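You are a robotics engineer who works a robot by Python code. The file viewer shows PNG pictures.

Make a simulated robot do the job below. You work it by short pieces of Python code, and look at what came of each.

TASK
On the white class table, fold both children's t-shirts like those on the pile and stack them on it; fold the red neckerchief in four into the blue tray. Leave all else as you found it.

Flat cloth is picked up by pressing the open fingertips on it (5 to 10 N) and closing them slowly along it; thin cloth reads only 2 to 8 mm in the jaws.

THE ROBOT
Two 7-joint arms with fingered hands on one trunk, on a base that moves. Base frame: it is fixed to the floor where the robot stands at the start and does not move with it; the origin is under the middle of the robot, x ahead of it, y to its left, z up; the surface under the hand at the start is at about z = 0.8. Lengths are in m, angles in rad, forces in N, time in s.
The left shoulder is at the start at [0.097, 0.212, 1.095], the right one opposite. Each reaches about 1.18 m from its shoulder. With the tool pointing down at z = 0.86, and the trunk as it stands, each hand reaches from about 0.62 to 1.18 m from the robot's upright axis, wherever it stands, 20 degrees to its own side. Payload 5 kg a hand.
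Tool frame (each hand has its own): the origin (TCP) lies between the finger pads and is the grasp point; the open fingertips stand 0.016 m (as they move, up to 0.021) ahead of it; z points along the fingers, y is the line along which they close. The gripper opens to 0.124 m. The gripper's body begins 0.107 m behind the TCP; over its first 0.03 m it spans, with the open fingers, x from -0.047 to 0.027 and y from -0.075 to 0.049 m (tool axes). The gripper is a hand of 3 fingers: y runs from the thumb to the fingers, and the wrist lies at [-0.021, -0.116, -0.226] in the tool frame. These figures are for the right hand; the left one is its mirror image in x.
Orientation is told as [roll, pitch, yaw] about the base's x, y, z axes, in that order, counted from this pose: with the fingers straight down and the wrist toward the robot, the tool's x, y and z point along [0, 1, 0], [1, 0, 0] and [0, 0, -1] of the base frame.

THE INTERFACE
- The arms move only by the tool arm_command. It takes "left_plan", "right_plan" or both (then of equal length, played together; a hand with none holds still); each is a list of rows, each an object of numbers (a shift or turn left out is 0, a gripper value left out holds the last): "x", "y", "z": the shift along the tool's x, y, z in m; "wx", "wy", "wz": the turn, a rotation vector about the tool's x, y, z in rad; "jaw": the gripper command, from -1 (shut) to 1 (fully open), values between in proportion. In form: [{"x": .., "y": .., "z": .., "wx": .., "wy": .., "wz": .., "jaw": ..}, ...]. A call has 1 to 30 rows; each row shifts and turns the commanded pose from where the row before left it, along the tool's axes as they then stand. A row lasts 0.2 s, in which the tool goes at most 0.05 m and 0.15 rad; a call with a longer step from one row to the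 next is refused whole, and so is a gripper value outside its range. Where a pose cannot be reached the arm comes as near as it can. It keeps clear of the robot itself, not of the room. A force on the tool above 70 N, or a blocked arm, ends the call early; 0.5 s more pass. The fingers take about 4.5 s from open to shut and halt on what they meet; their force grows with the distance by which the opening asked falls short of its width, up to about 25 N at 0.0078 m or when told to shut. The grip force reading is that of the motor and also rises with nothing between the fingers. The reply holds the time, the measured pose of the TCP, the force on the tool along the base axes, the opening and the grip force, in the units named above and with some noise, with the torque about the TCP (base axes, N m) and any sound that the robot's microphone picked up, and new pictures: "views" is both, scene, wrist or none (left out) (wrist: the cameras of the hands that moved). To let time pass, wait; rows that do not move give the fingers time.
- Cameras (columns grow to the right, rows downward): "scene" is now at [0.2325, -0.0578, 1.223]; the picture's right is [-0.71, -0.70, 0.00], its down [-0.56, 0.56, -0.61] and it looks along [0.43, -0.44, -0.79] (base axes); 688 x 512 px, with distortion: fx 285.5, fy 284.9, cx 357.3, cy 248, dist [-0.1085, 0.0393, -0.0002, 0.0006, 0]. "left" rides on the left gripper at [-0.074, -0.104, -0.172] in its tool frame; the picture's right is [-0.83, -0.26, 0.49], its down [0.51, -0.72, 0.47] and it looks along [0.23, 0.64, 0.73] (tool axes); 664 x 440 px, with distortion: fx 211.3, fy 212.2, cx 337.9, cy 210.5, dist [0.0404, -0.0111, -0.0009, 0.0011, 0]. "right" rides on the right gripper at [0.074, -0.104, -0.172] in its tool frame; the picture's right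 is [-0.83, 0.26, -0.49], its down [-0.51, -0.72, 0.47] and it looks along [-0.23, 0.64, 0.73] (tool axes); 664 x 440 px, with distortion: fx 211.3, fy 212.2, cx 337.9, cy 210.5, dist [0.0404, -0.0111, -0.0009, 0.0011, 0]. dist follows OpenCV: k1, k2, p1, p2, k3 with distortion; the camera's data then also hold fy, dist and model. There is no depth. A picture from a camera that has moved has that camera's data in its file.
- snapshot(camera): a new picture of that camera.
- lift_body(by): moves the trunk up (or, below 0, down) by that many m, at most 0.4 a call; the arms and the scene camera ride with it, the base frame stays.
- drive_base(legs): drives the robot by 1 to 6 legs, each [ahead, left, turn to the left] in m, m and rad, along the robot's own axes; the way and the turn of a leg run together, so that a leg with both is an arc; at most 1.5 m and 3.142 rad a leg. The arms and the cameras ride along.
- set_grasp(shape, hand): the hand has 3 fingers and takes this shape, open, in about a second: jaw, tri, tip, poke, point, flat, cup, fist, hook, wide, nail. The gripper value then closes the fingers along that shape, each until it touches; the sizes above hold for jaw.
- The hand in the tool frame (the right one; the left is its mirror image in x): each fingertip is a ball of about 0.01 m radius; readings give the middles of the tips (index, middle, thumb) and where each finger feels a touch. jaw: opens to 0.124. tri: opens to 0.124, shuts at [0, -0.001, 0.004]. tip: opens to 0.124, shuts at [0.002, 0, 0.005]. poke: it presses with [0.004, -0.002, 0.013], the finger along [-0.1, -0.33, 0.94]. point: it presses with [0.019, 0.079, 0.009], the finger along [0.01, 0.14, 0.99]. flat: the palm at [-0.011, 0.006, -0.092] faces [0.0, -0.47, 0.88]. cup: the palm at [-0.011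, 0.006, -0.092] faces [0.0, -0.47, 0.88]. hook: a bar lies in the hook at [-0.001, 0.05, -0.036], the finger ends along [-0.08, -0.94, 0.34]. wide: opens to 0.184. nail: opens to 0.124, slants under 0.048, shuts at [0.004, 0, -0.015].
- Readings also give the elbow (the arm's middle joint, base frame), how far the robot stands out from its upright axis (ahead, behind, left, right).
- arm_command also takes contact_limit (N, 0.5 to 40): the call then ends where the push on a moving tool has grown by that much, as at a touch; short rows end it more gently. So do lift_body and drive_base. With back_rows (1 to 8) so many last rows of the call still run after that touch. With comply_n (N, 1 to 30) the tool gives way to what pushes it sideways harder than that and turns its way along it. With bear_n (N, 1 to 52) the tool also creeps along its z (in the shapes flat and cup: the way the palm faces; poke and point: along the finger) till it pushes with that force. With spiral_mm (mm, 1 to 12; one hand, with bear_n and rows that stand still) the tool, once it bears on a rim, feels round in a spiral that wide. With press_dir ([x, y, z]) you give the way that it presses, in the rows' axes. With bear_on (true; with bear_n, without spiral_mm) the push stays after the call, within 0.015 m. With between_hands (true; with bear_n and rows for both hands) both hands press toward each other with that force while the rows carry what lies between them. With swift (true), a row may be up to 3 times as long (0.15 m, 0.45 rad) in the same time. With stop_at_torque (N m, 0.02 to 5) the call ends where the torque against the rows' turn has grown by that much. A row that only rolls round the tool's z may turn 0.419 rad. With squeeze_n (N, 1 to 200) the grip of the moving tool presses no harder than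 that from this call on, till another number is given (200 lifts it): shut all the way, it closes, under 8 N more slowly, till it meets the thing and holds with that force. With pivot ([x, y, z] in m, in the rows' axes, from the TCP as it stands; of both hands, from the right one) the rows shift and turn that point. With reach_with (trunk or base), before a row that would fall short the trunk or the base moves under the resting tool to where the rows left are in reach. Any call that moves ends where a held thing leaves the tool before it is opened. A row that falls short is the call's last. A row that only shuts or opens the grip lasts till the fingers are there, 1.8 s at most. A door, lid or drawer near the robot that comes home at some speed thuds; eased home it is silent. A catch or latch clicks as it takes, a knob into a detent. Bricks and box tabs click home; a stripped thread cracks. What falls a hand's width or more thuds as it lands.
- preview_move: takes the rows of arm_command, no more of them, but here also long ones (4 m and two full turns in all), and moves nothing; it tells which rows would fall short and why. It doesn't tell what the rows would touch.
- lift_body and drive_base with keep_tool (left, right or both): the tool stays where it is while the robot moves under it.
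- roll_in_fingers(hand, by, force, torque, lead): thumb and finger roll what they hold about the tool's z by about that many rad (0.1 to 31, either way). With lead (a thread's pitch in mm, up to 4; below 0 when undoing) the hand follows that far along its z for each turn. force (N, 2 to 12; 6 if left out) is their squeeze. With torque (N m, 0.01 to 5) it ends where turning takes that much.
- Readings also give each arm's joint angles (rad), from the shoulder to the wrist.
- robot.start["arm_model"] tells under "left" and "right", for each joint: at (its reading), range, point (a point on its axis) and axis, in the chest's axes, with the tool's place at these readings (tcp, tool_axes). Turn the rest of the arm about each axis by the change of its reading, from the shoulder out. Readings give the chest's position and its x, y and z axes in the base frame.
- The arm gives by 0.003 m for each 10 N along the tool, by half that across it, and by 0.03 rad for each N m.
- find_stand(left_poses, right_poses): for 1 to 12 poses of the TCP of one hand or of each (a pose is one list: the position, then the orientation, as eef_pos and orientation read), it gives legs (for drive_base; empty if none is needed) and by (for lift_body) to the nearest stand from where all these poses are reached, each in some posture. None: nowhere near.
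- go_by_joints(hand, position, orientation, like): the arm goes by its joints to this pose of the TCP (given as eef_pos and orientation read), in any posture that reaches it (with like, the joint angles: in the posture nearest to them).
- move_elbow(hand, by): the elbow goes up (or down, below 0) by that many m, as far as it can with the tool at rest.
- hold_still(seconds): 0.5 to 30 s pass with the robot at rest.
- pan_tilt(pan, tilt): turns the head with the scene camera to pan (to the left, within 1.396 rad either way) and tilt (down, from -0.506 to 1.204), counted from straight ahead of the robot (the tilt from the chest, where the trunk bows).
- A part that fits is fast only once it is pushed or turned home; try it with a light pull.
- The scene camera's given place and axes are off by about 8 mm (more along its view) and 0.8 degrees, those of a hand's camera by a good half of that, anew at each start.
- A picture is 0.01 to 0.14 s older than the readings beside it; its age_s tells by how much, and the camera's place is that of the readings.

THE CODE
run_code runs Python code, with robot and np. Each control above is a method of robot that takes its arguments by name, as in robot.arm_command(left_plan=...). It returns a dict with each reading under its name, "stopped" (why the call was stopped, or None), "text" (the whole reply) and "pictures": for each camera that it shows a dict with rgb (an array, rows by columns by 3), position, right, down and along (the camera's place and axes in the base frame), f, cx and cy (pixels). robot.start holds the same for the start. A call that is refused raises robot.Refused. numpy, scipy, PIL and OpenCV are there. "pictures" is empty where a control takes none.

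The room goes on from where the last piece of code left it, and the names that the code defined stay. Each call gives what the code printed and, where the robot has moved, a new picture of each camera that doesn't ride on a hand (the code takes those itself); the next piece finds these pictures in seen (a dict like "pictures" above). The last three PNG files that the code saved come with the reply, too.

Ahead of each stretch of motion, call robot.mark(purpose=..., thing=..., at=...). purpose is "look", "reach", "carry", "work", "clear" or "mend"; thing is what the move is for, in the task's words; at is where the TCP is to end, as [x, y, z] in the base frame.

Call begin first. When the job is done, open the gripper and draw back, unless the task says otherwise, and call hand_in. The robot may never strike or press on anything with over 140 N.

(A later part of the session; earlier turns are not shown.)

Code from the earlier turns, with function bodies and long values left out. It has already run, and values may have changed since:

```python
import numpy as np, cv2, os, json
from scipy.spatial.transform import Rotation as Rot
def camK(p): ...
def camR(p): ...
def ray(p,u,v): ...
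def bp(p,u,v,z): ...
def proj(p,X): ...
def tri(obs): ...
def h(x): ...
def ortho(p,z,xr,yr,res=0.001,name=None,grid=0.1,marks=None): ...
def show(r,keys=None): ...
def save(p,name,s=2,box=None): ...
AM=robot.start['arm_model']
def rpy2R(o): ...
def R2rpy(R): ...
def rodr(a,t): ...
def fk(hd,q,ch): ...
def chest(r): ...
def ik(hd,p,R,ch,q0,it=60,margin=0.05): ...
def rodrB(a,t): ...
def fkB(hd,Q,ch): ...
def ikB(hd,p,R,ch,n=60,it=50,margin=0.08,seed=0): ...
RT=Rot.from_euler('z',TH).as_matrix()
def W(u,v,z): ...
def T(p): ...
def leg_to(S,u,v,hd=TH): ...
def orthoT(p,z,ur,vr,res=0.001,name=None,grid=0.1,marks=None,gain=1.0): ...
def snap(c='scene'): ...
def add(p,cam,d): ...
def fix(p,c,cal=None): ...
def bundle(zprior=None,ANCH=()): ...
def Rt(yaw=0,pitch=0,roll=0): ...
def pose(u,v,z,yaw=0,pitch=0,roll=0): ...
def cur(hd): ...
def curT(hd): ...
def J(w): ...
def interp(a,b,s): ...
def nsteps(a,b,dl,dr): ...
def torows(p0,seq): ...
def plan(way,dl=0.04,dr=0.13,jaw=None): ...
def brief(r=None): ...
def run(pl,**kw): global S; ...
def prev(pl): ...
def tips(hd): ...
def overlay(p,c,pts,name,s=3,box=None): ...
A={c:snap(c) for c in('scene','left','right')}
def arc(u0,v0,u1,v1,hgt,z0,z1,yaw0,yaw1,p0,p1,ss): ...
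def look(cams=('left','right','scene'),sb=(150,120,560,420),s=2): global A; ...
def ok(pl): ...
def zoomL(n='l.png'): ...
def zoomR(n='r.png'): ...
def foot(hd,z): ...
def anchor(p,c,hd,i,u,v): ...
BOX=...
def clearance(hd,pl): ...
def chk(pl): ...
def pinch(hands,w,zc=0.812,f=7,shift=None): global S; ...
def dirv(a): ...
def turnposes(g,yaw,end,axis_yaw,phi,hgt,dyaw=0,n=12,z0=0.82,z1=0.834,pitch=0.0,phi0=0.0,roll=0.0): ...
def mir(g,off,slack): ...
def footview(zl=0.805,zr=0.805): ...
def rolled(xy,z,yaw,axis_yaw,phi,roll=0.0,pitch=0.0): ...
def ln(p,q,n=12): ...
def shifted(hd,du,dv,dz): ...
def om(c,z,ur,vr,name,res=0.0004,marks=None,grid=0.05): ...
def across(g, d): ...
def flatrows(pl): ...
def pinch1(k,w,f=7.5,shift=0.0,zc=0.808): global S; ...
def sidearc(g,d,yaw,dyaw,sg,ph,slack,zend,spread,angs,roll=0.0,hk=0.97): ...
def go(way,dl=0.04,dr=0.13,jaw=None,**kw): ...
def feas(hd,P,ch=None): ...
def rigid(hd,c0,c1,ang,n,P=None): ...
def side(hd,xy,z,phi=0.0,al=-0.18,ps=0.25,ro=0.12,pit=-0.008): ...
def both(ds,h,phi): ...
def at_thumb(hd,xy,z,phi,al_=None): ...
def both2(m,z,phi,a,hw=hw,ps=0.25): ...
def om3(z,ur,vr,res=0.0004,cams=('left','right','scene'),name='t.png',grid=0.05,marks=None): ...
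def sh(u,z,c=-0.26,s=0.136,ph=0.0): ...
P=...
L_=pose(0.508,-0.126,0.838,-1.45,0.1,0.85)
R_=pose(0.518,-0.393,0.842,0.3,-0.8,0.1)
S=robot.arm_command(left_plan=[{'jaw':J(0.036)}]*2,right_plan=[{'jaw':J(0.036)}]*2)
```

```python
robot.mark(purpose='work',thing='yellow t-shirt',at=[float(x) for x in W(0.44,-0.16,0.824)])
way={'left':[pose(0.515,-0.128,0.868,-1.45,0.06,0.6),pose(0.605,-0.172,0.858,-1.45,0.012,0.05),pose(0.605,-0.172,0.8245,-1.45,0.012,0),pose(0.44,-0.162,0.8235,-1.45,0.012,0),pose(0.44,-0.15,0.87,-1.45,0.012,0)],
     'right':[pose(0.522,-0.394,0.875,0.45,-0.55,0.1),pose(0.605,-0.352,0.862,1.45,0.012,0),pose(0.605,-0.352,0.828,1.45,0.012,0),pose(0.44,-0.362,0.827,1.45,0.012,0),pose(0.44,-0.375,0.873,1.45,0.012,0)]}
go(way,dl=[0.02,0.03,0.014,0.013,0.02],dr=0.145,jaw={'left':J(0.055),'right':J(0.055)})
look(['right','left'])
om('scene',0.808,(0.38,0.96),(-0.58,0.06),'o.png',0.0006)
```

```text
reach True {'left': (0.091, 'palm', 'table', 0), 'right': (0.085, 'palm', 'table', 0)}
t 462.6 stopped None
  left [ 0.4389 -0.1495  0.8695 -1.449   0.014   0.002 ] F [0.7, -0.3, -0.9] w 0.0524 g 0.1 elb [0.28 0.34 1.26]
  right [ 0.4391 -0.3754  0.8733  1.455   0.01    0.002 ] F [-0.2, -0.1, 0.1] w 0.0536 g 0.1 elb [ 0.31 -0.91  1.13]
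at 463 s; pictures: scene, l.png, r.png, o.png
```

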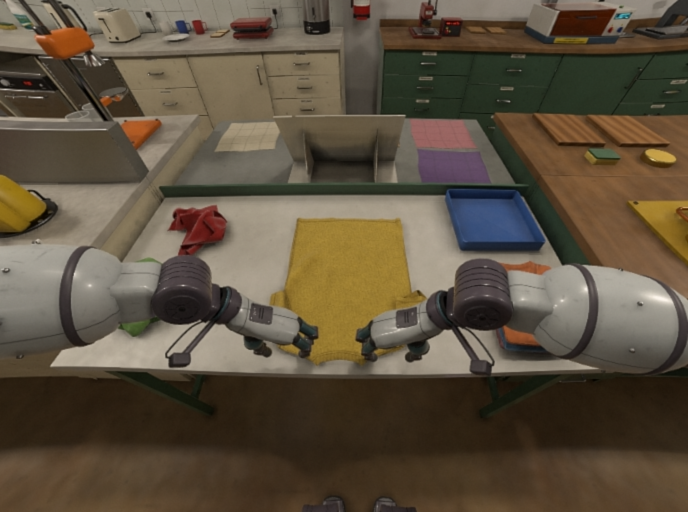

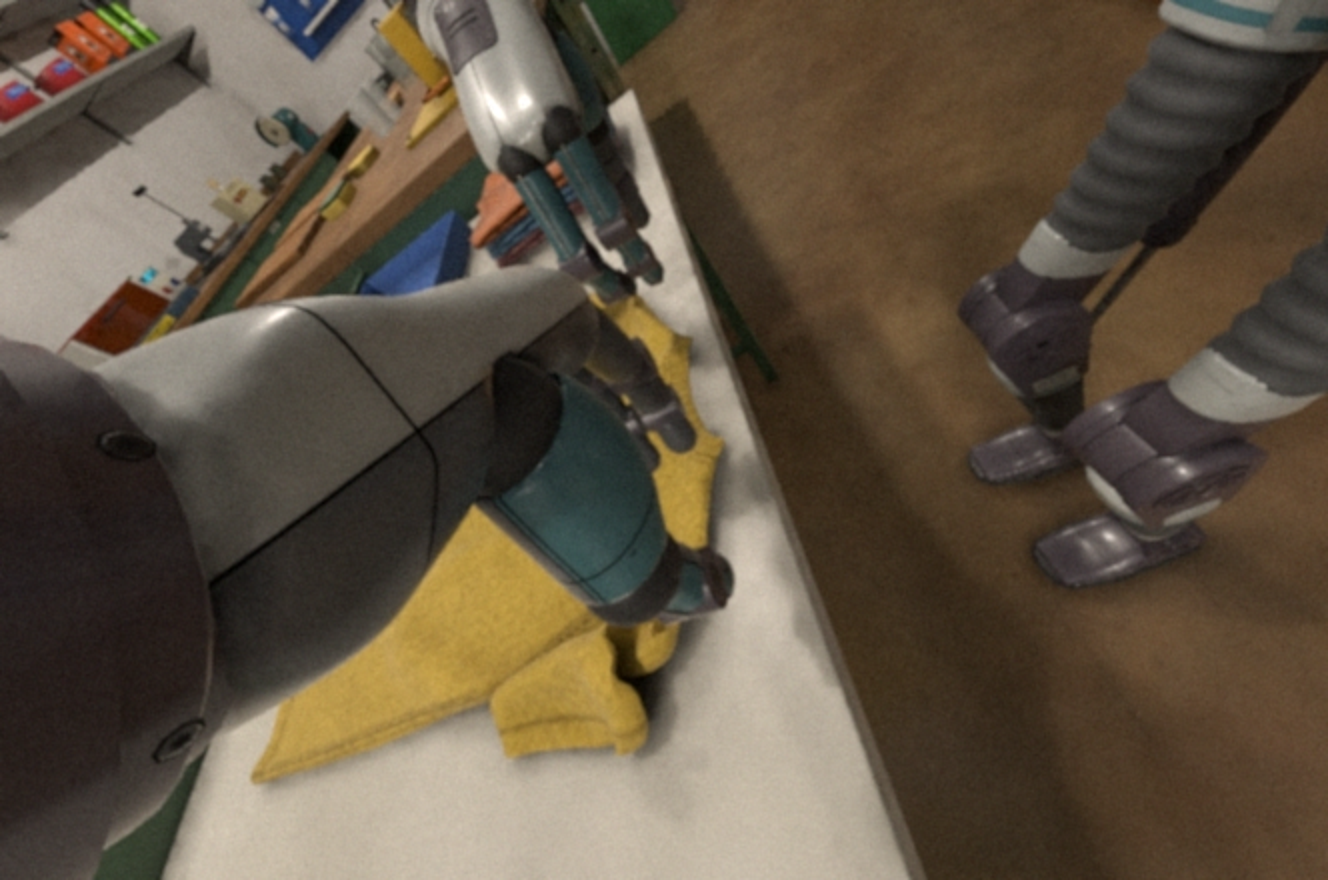

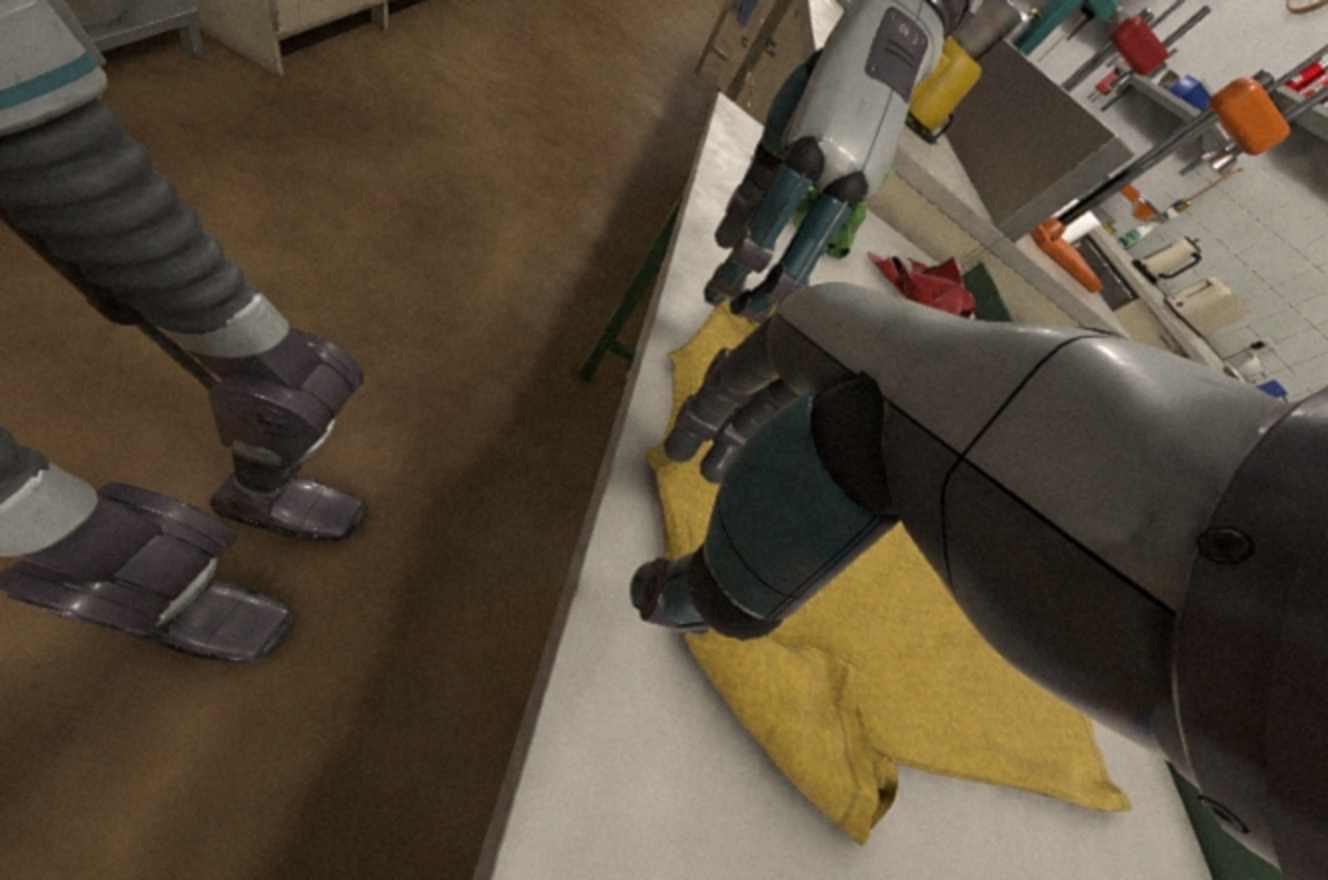

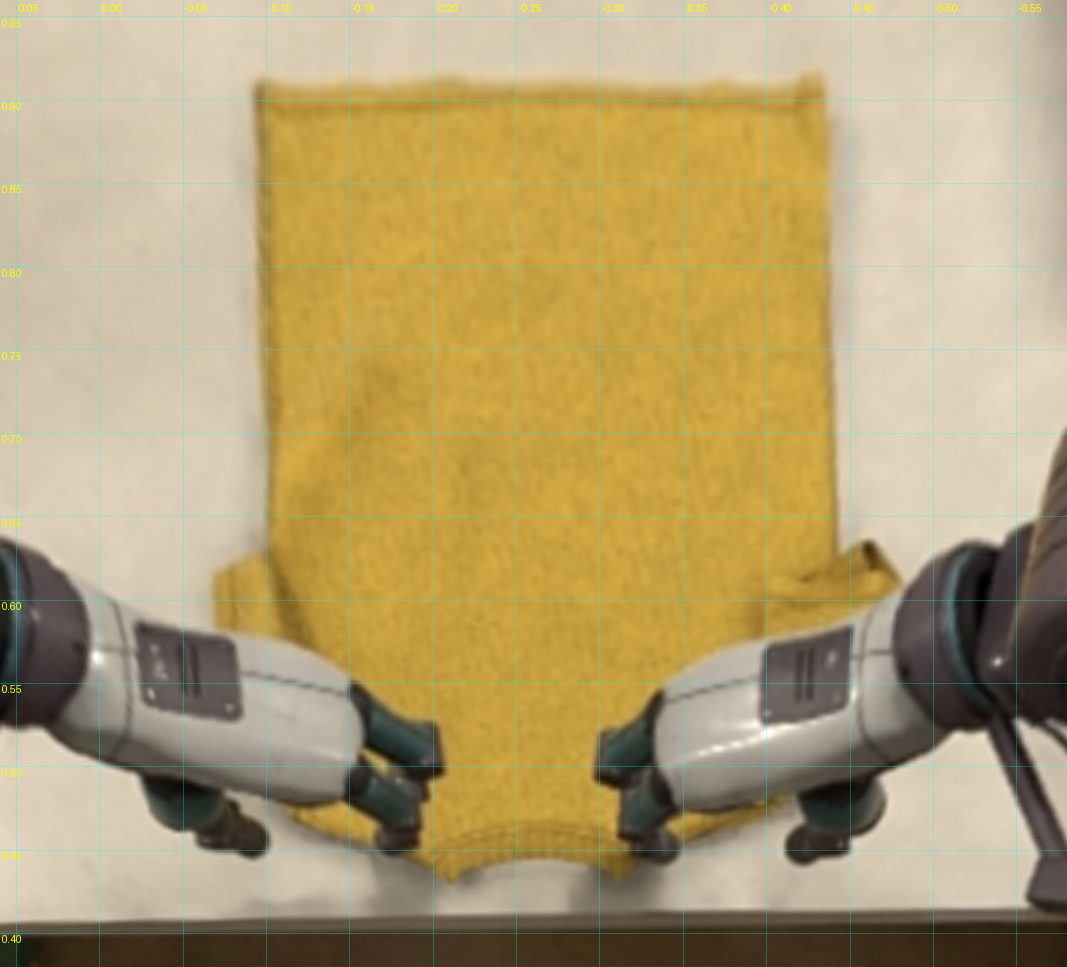

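```python
robot.mark(purpose='work',thing='yellow t-shirt',at=[float(x) for x in W(0.575,0.02,0.824)])
way={'left':[pose(0.50,-0.16,0.872,-0.9,0.012,0),pose(0.535,-0.155,0.85,-0.45,0.012,0),pose(0.535,-0.15,0.8245,-0.45,0.012,0),pose(0.575,0.015,0.8235,-0.45,0.012,0),pose(0.58,0.02,0.875,-0.45,0.012,0)],
     'right':[pose(0.50,-0.368,0.875,0.9,0.012,0),pose(0.565,-0.368,0.853,0.4,0.012,0),pose(0.565,-0.373,0.828,0.4,0.012,0),pose(0.565,-0.535,0.827,0.4,0.012,0),pose(0.57,-0.53,0.885,0.4,0.012,0)]}
go(way,dl=[0.03,0.03,0.012,0.013,0.02],dr=0.145,jaw={'left':J(0.036),'right':J(0.036)})
look(['right','left'])
om('scene',0.808,(0.38,0.96),(-0.58,0.06),'o.png',0.0006)
```

```text
reach True {'left': (0.102, 'palm', 'table', 24), 'right': (0.071, 'palm', 'pile', 24)}
t 468.7 stopped None
  left [ 0.5806  0.0201  0.8757 -0.451   0.01    0.004 ] F [0.1, -0.2, -0.7] w 0.0369 g 0.0 elb [0.19 0.37 1.27]
  right [ 0.5705 -0.5301  0.8857  0.396   0.009   0.002 ] F [0.5, -0.2, 0.2] w 0.0372 g 0.1 elb [ 0.23 -0.96  1.17]
at 469 s; pictures: scene, l.png, r.png, o.png
```

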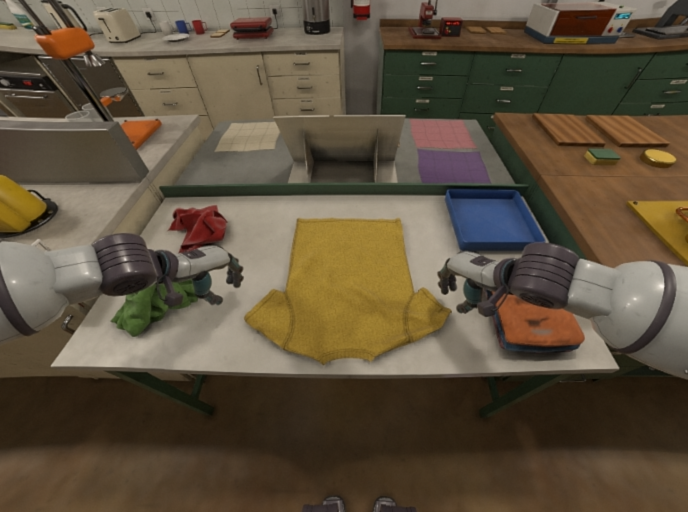

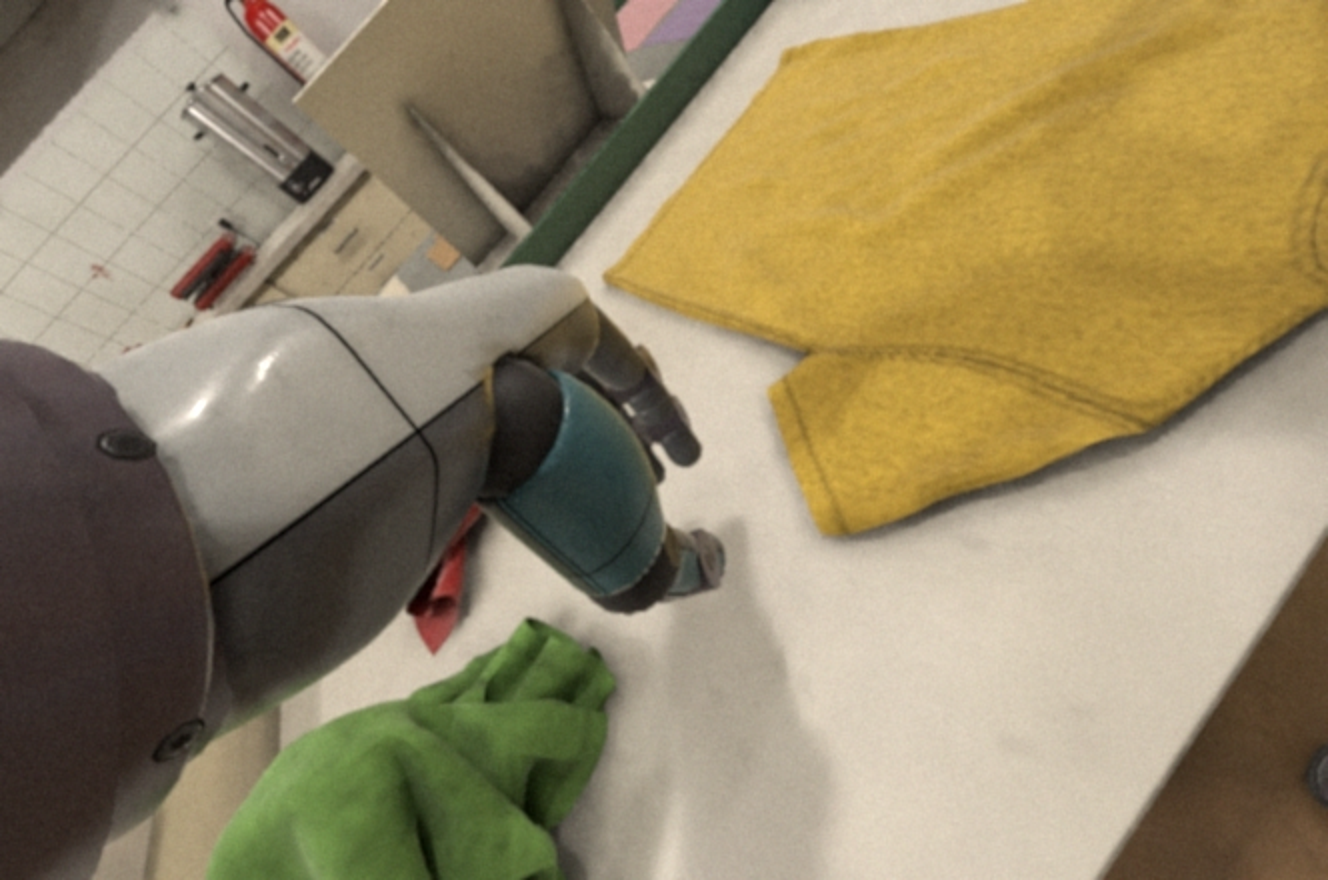

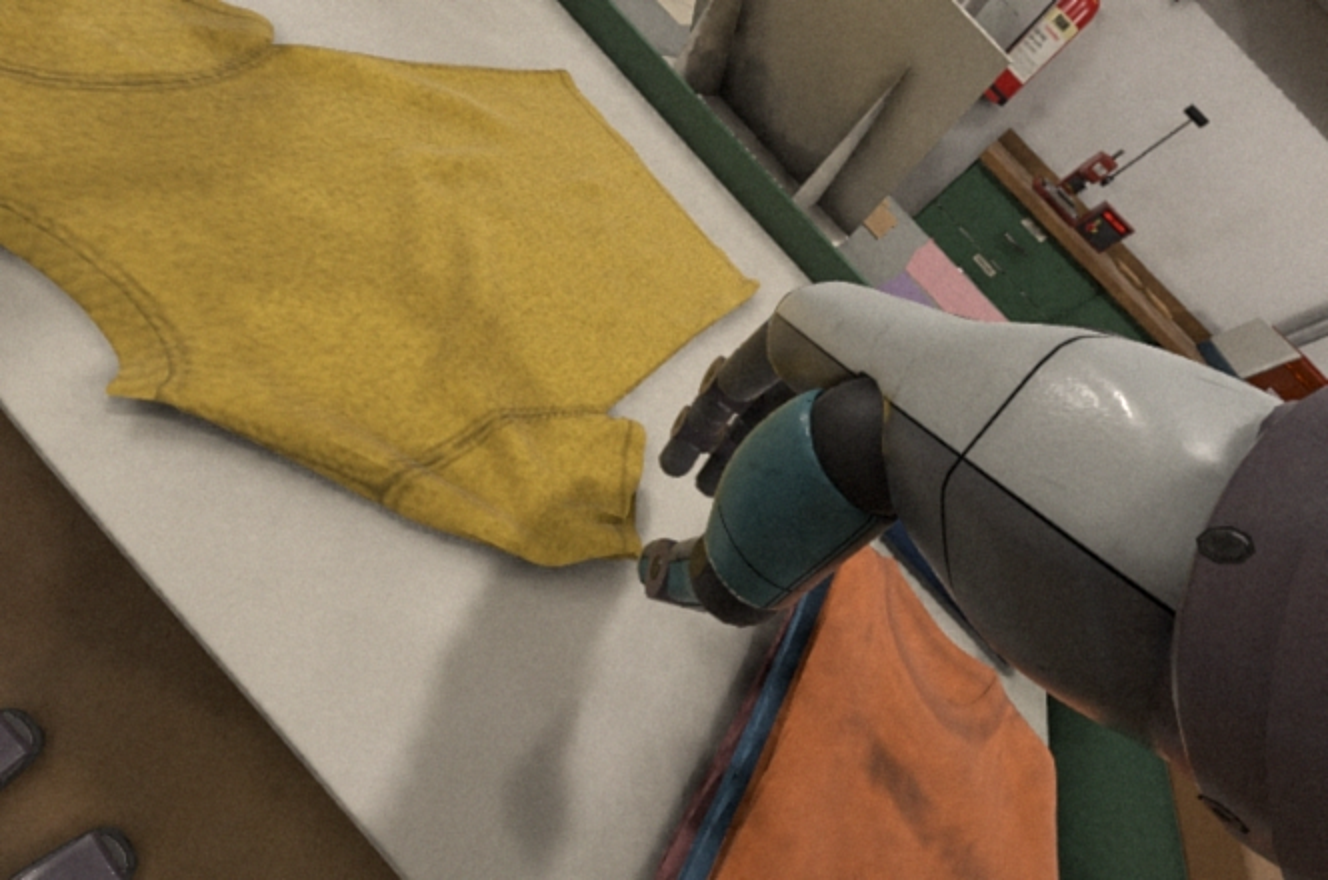

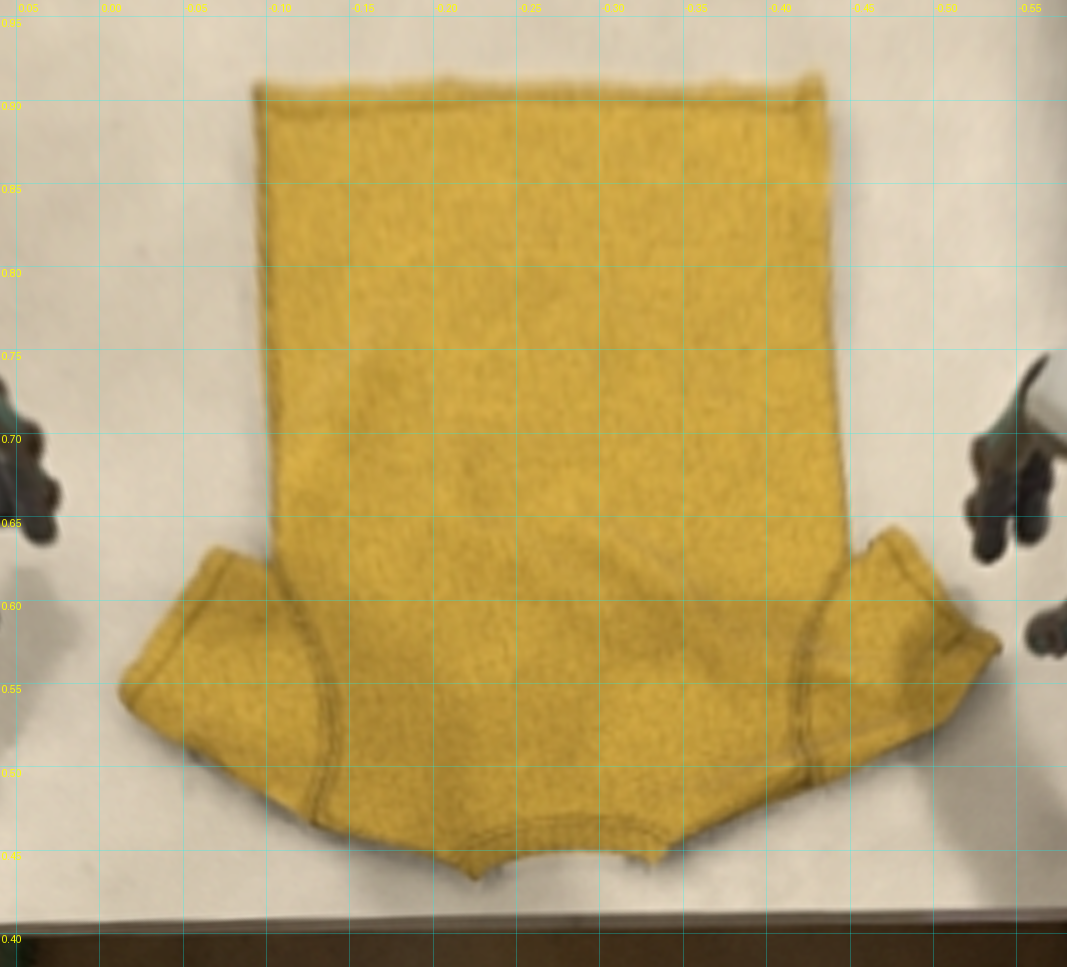

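```python
def flap(g,yaw,C0_,ax,sg,hw_,phi,n=12,slack=0.01,zend=0.838,hk=0.9,z0=0.82,pitch=0.012):
    """g: grip; centre line through C0_ with direction ax; sg=+1 left side; fold at hw_"""
    d=dirv(ax); nn=dirv(ax+np.pi/2)*sg; g=np.array(g); o=(g-C0_)@nn; r=o-hw_; f=g-nn*r; out=[]
    for t in np.linspace(0,np.pi,n+1)[1:]:
        s=t/np.pi; xy=f+nn*(r*np.cos(t)+slack*s*s)
        out.append((W(*xy,z0+(zend-z0)*s*s+r*np.sin(t)*hk),Rot.from_rotvec(RT@np.array([*d,0])*sg*phi*min(1,s*1.15)).as_matrix()@Rt(yaw,pitch,0)))
    return out
CC=np.array([0.625,-0.2765]); AX=0.035
gc=np.array([0.582,-0.049]); gh=np.array([0.873,-0.106])
for hd,g,ys in (('right',gc,(-0.55,-0.2,0.2,0.6,1.0)),('left',gh,(0,-0.4,-0.8,-1.5)),('left',gc,(-0.55,-1.0,-1.5)),('right',gh,(0,0.4,1.0))):
    for y in ys:
        print(hd,g,y,feas(hd,pose(*g,0.82,y)),[(ph,(feas(hd,flap(g,y,CC,AX,1,0.09,ph)[-1]) or [None])[0]) for ph in (0.4,0.7,1.0)])
```

```text
right [ 0.582 -0.049] -0.55 (0.25, array([ 0.55, -0.41,  1.2 ])) [(0.4, 0.34), (0.7, 0.34), (1.0, 0.39)]
right [ 0.582 -0.049] -0.2 (0.33, array([ 0.54, -0.47,  1.15])) [(0.4, 0.32), (0.7, 0.35), (1.0, 0.43)]
right [ 0.582 -0.049] 0.2 (0.45, array([ 0.55, -0.51,  1.18])) [(0.4, 0.35), (0.7, 0.41), (1.0, 0.52)]
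right [ 0.582 -0.049] 0.6 (0.59, array([ 0.47, -0.57,  1.02])) [(0.4, 0.41), (0.7, 0.5), (1.0, 0.63)]
right [ 0.582 -0.049] 1.0 (0.64, array([ 0.48, -0.6 ,  1.05])) [(0.4, 0.51), (0.7, 0.61), (1.0, 0.76)]
left [ 0.873 -0.106] 0 (0.94, array([0.45, 0.2 , 1.19])) [(0.4, 0.54), (0.7, 0.36), (1.0, 0.32)]
left [ 0.873 -0.106] -0.4 (1.03, array([0.38, 0.17, 1.05])) [(0.4, 0.35), (0.7, 0.58), (1.0, 0.37)]
left [ 0.873 -0.106] -0.8 (1.09, array([0.41, 0.18, 1.09])) [(0.4, 0.82), (0.7, 0.5), (1.0, 0.55)]
left [ 0.873 -0.106] -1.5 (0.84, array([0.48, 0.14, 1.17])) [(0.4, 0.72), (0.7, 0.55), (1.0, 0.37)]
left [ 0.582 -0.049] -0.55 (0.37, array([0.22, 0.35, 1.2 ])) [(0.4, 0.41), (0.7, 0.31), (1.0, 0.14)]
left [ 0.582 -0.049] -1.0 (0.48, array([0.13, 0.18, 0.93])) [(0.4, 0.51), (0.7, 0.33), (1.0, 0.25)]
left [ 0.582 -0.049] -1.5 (0.62, array([0.2 , 0.26, 1.02])) [(0.4, 0.59), (0.7, 0.55), (1.0, 0.52)]
right [ 0.873 -0.106] 0 (0.42, array([ 0.51, -0.49,  1.09])) [(0.4, 0.83), (0.7, 0.89), (1.0, 0.84)]
right [ 0.873 -0.106] 0.4 (0.49, array([ 0.55, -0.53,  1.19])) [(0.4, 0.85), (0.7, 0.88), (1.0, 0.89)]
right [ 0.873 -0.106] 1.0 (0.5, array([ 0.55, -0.53,  1.19])) [(0.4, 0.83), (0.7, 0.77), (1.0, 0.76)]
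at 469 s; pictures: none, as the robot has not moved
```

```python
look(cams=('scene',))
brief()
om3(0.805,(0.38,1.0),(-0.62,0.08),res=0.0011,marks=[(0.582,-0.049),(0.873,-0.106)])
save(A['scene'],'a.png',2)
```

```text
t 468.7 stopped None
  left [ 0.5806  0.0201  0.8757 -0.451   0.01    0.004 ] F [0.1, -0.2, -0.7] w 0.0369 g 0.0 elb [0.19 0.37 1.27]
  right [ 0.5705 -0.5301  0.8857  0.396   0.009   0.002 ] F [0.5, -0.2, 0.2] w 0.0372 g 0.1 elb [ 0.23 -0.96  1.17]
at 469 s; pictures: t.png, a.png
```

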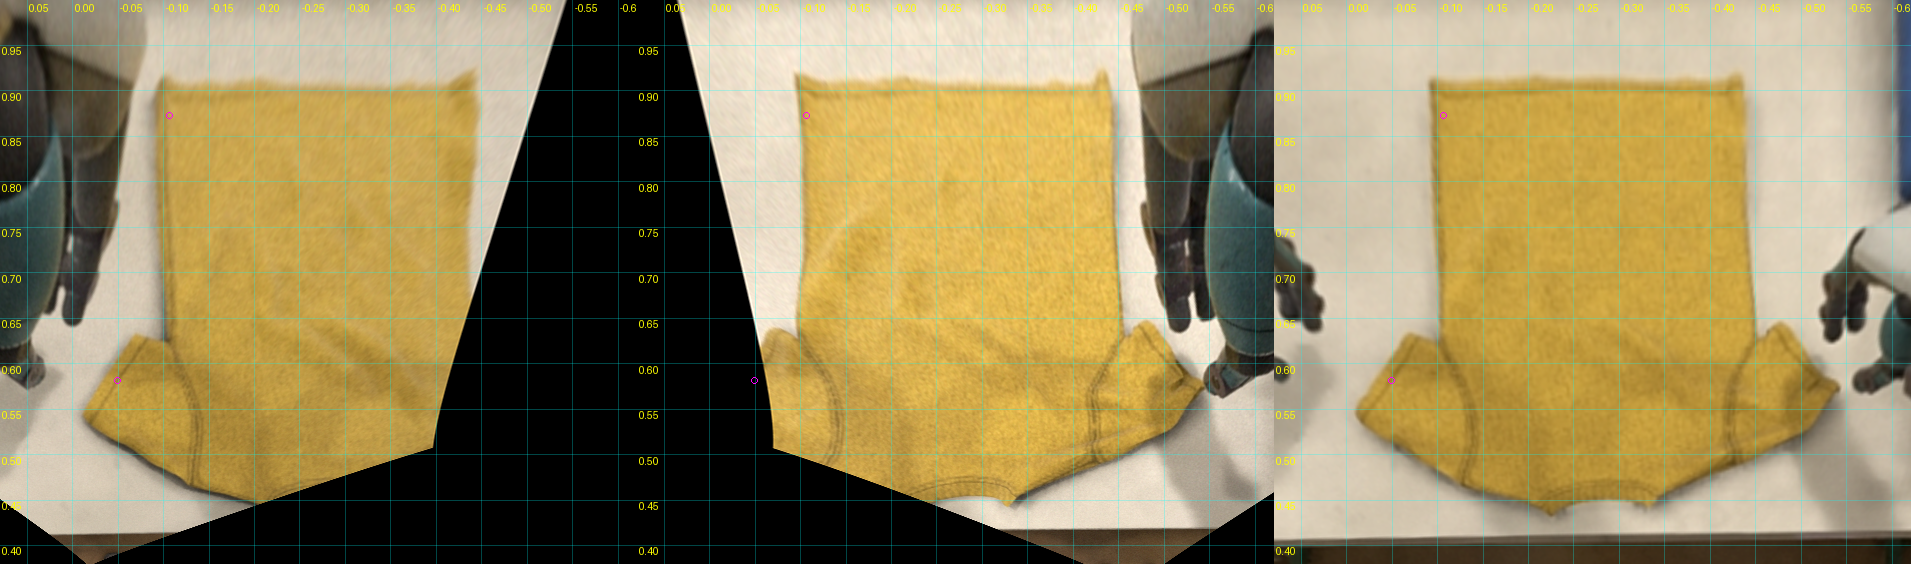

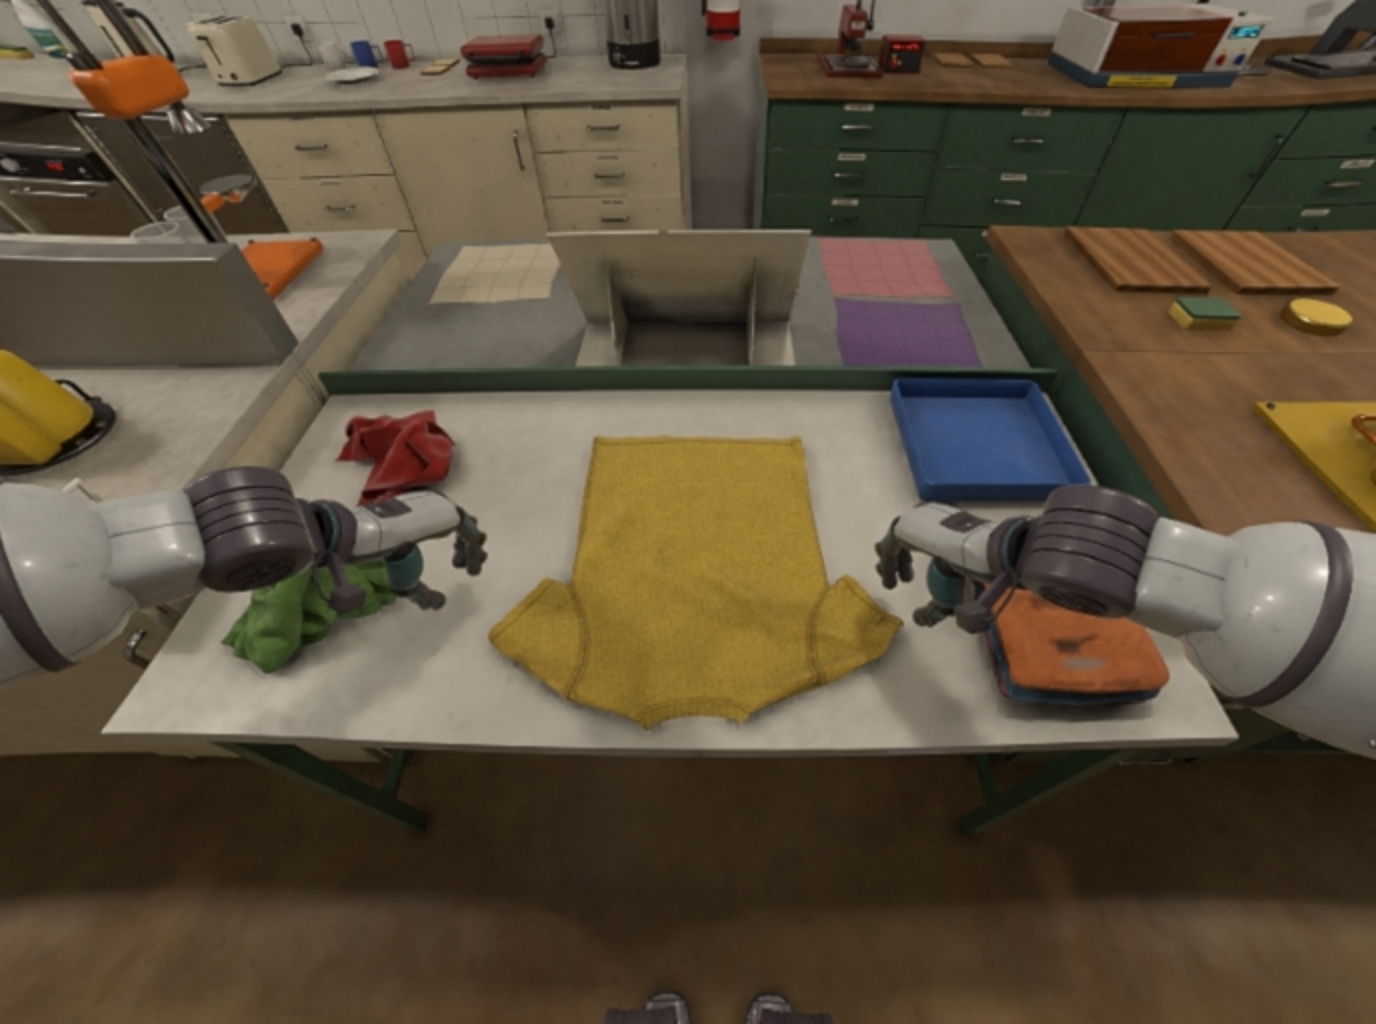

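```python
print(flap.__code__.co_filename, go.__code__.co_filename)
CC=np.array([0.625,-0.2765]); AX=0.035
gc=(0.582,-0.049); gh=(0.873,-0.106)
for nm,hd,g,yaws in (('cuff','right',gc,(-0.5,0.0,0.55)),('hem','left',gh,(0.0,-0.4,-0.8,-1.2,-1.5))):
    for y in yaws:
        P=flap(g,y,CC,AX,+1,0.09,0.9,n=6)
        print(nm,y,[feas(hd,p)[0] if feas(hd,p) else None for p in [pose(*g,0.82,y)]+P[1::2]], T(P[-1][0]).round(3))
print(BOX)
```

```text
code137 code72
cuff -0.5 [0.26, 0.45, 0.25, 0.37] [ 0.591 -0.317  0.838]
cuff 0.0 [0.38, 0.42, 0.25, 0.43] [ 0.591 -0.317  0.838]
cuff 0.55 [0.58, 0.42, 0.34, 0.57] [ 0.591 -0.317  0.838]
hem 0.0 [0.94, 0.52, 0.32, 0.32] [ 0.878 -0.239  0.838]
hem -0.4 [1.03, 0.49, 0.52, 0.43] [ 0.878 -0.239  0.838]
hem -0.8 [1.09, 0.94, 0.56, 0.58] [ 0.878 -0.239  0.838]
hem -1.2 [1.04, 0.81, 0.7, 0.53] [ 0.878 -0.239  0.838]
hem -1.5 [0.84, 0.84, 0.46, 0.44] [ 0.878 -0.239  0.838]
[((0.4, 1.04), (-0.9, 0.44), 0.802, 'table'), ((0.76, 1.04), (-0.87, -0.59), 0.865, 'tray'), ((0.45, 0.71), (-0.84, -0.62), 0.865, 'pile'), ((1.03, 1.06), (-0.92, 0.46), 0.865, 'rail'), ((0.46, 2), (-2, -0.96), 0.93, 'bench'), ((0.48, 2), (0.46, 2), 0.93, 'counter'), ((0.5, 0.7), (0.52, 0.72), 1.04, 'mug'), ((0.85, 1.1), (0.5, 1.2), 1.15, 'box'), ((1.12, 1.5), (-0.55, -0.05), 1.08, 'carton')]
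at 469 s; pictures: none, as the robot has not moved
```

```python
gc=np.array([0.556,-0.051]); gh=np.array([0.868,-0.112]); yc=-0.05; yh=-0.15
robot.mark(purpose='reach',thing='yellow t-shirt',at=[float(x) for x in W(*gh,0.82)])
way={'left':[pose(0.76,-0.04,0.895,-0.35,0.012,0),pose(0.86,-0.105,0.87,yh,0.012,0),pose(*gh,0.848,yh,0.012,0)],
     'right':[pose(0.56,-0.33,0.90,0.25,0.012,0),pose(0.555,-0.08,0.875,yc,0.012,0),pose(*gc,0.85,yc,0.012,0)]}
go(way,dl=[0.04,0.04,0.015],jaw={'left':J(0.034),'right':J(0.033)})
look(['left','right'])
mk=[t[:2] for t in tips('left')]+[t[:2] for t in tips('right')]
om3(0.806,(0.44,0.96),(-0.26,0.06),0.0006,marks=mk)
print(tips('left'),tips('right'))
```

```text
reach True {'left': (0.126, 'palm', 'table', 15), 'right': (0.039, 'elbow', 'pile', 10)}
t 472.3 stopped None
  left [ 0.8683 -0.1109  0.847  -0.148   0.015  -0.003 ] F [0.5, -0.1, -0.3] w 0.0346 g 0.1 elb [0.44 0.21 1.2 ]
  right [ 0.5548 -0.0506  0.8486 -0.044   0.012  -0.002 ] F [0.1, -0.3, 0.2] w 0.0312 g 0.1 elb [ 0.41 -0.49  0.96]
[[ 0.8929 -0.1225  0.8418]
 [ 0.8964 -0.0985  0.8409]
 [ 0.8404 -0.107   0.8438]] [[ 0.5809 -0.0443  0.8434]
 [ 0.5799 -0.0678  0.8434]
 [ 0.5275 -0.0491  0.8452]]
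at 472 s; pictures: scene, l.png, r.png, t.png
```

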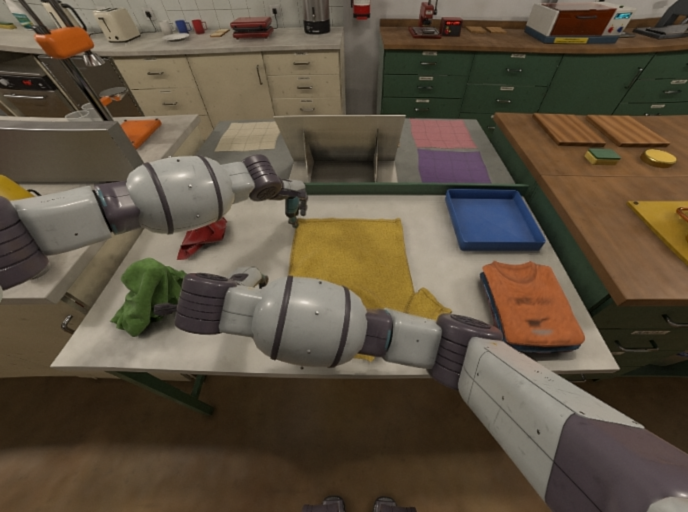

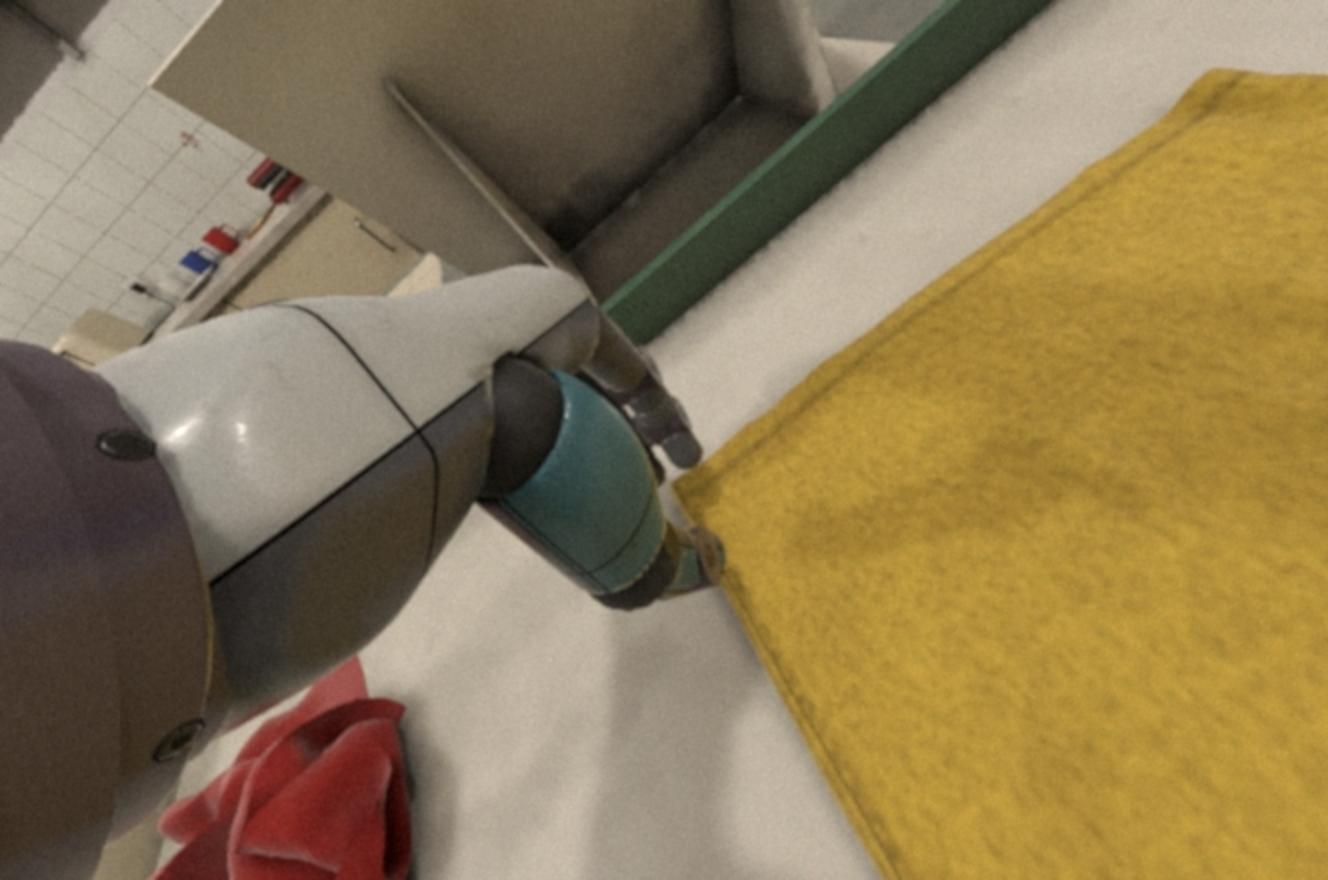

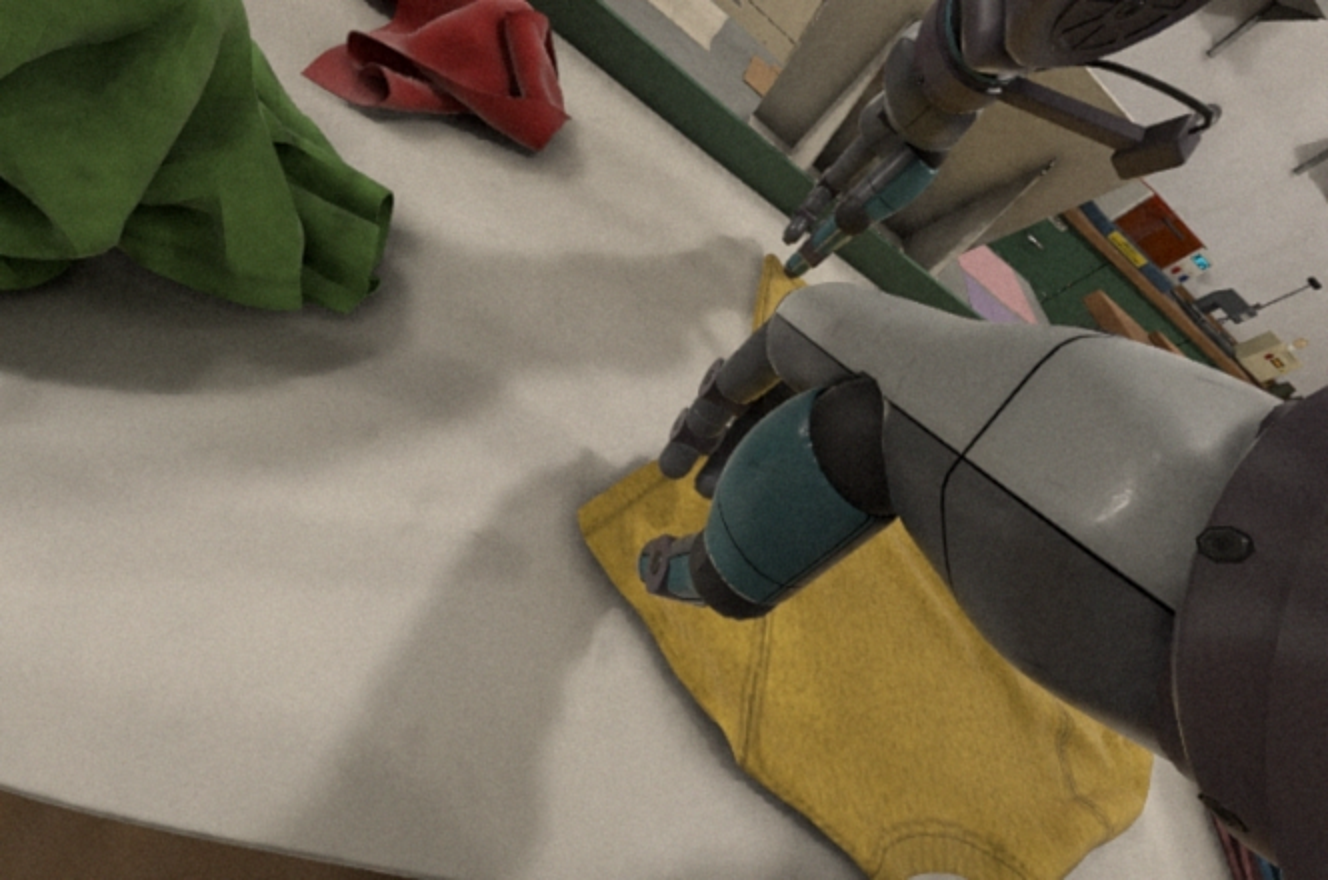

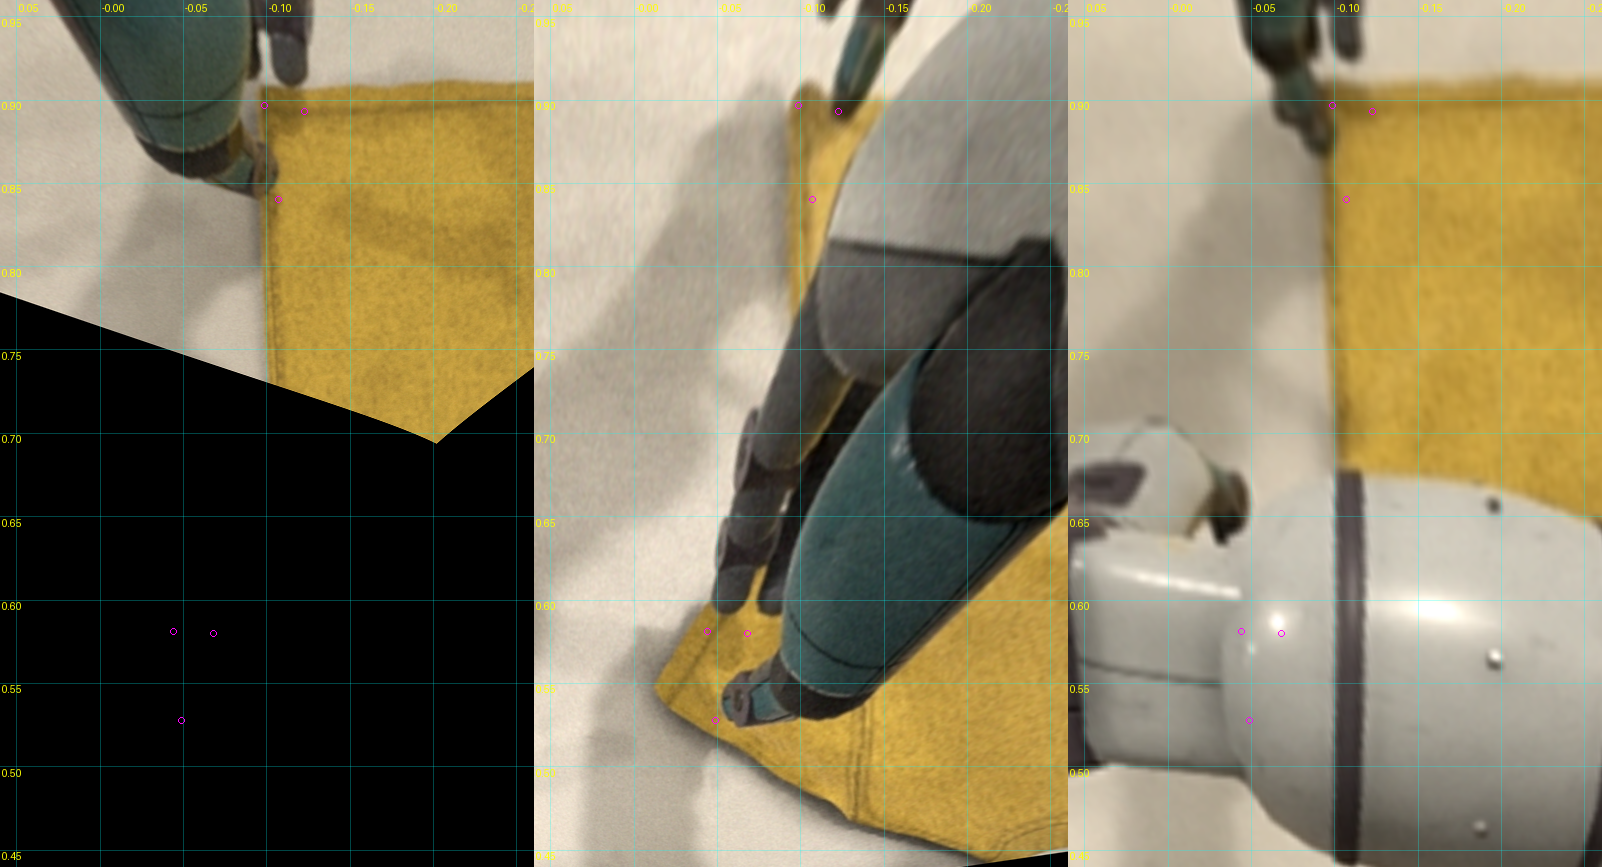

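```python
for ph in (0.6,0.8,1.0):
    aR=flap(gc,yc,CC,AX,+1,0.09,ph,n=12,slack=0.008,zend=0.842); aL=flap(gh,yh,CC,AX,+1,0.09,ph,n=12,slack=0.006,zend=0.836)
    pl=plan({'left':aL,'right':aR},dl=0.04,dr=0.13); print(ph,chk(pl))
    print(feas('right',aR[-1]),feas('left',aL[-1]))
Q,pts=ikB('right',*cur('right'),chest(S),n=60)
m=AM['right']; mg=np.minimum(Q-m['lim'][:,0],m['lim'][:,1]-Q).min(1)
print(np.round(S['right_joint angles'],2))
for q,p,g in sorted(zip(Q,pts,mg),key=lambda x:T(x[1][3])[2])[::3]: print(T(p[3]).round(2),q.round(2),round(g,2))
```

```text
reach True {'left': (0.093, 'palm', 'table', 11), 'right': (0.035, 'elbow', 'pile', 4)}
0.6 True
(0.29, array([ 0.06, -0.52,  0.84])) (0.47, array([0.5 , 0.01, 1.09]))
reach True {'left': (0.077, 'palm', 'table', 11), 'right': (0.032, 'elbow', 'pile', 3)}
0.8 True
(0.33, array([ 0.04, -0.5 ,  0.84])) (0.36, array([ 0.49, -0.03,  1.06]))
reach True {'left': (0.057, 'palm', 'table', 11), 'right': (0.032, 'elbow', 'pile', 3)}
1.0 True
(0.4, array([ 0.03, -0.54,  0.84])) (0.31, array([ 0.47, -0.09,  1.02]))
[ 1.04  0.02 -1.35  1.82  0.08 -1.85  1.4 ]
[ 0.22 -0.39  0.87] [ 0.55 -0.22 -0.92  1.82  2.66  1.73 -2.32] 0.18
[ 0.17 -0.35  0.88] [ 0.44 -0.31 -0.83  1.82 -0.6  -1.65  0.69] 0.1
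[ 0.16 -0.35  0.88] [ 0.42 -0.32 -0.81  1.82 -0.62 -1.64  0.67] 0.08
[ 0.16 -0.35  0.88] [ 0.42 -0.32 -0.81  1.82 -0.62 -1.64  0.67] 0.08
[ 0.49 -0.51  1.05] [ 1.3   0.05 -1.59  1.82  0.35 -1.79  1.69] 0.22
[ 0.52 -0.5   1.1 ] [ 1.43  0.04 -1.7   1.82 -2.67  1.73 -1.33] 0.19
[ 0.54 -0.49  1.14] [ 1.54  0.02 -1.8   1.82 -2.57  1.67 -1.22] 0.29
[ 0.56 -0.45  1.26] [ 1.8  -0.08 -2.03  1.82 -2.36  1.48 -0.99] 0.32
[ 0.56 -0.43  1.3 ] [ 1.9  -0.13 -2.12  1.82  0.86 -1.39  2.24] 0.27
at 472 s; pictures: scene
```

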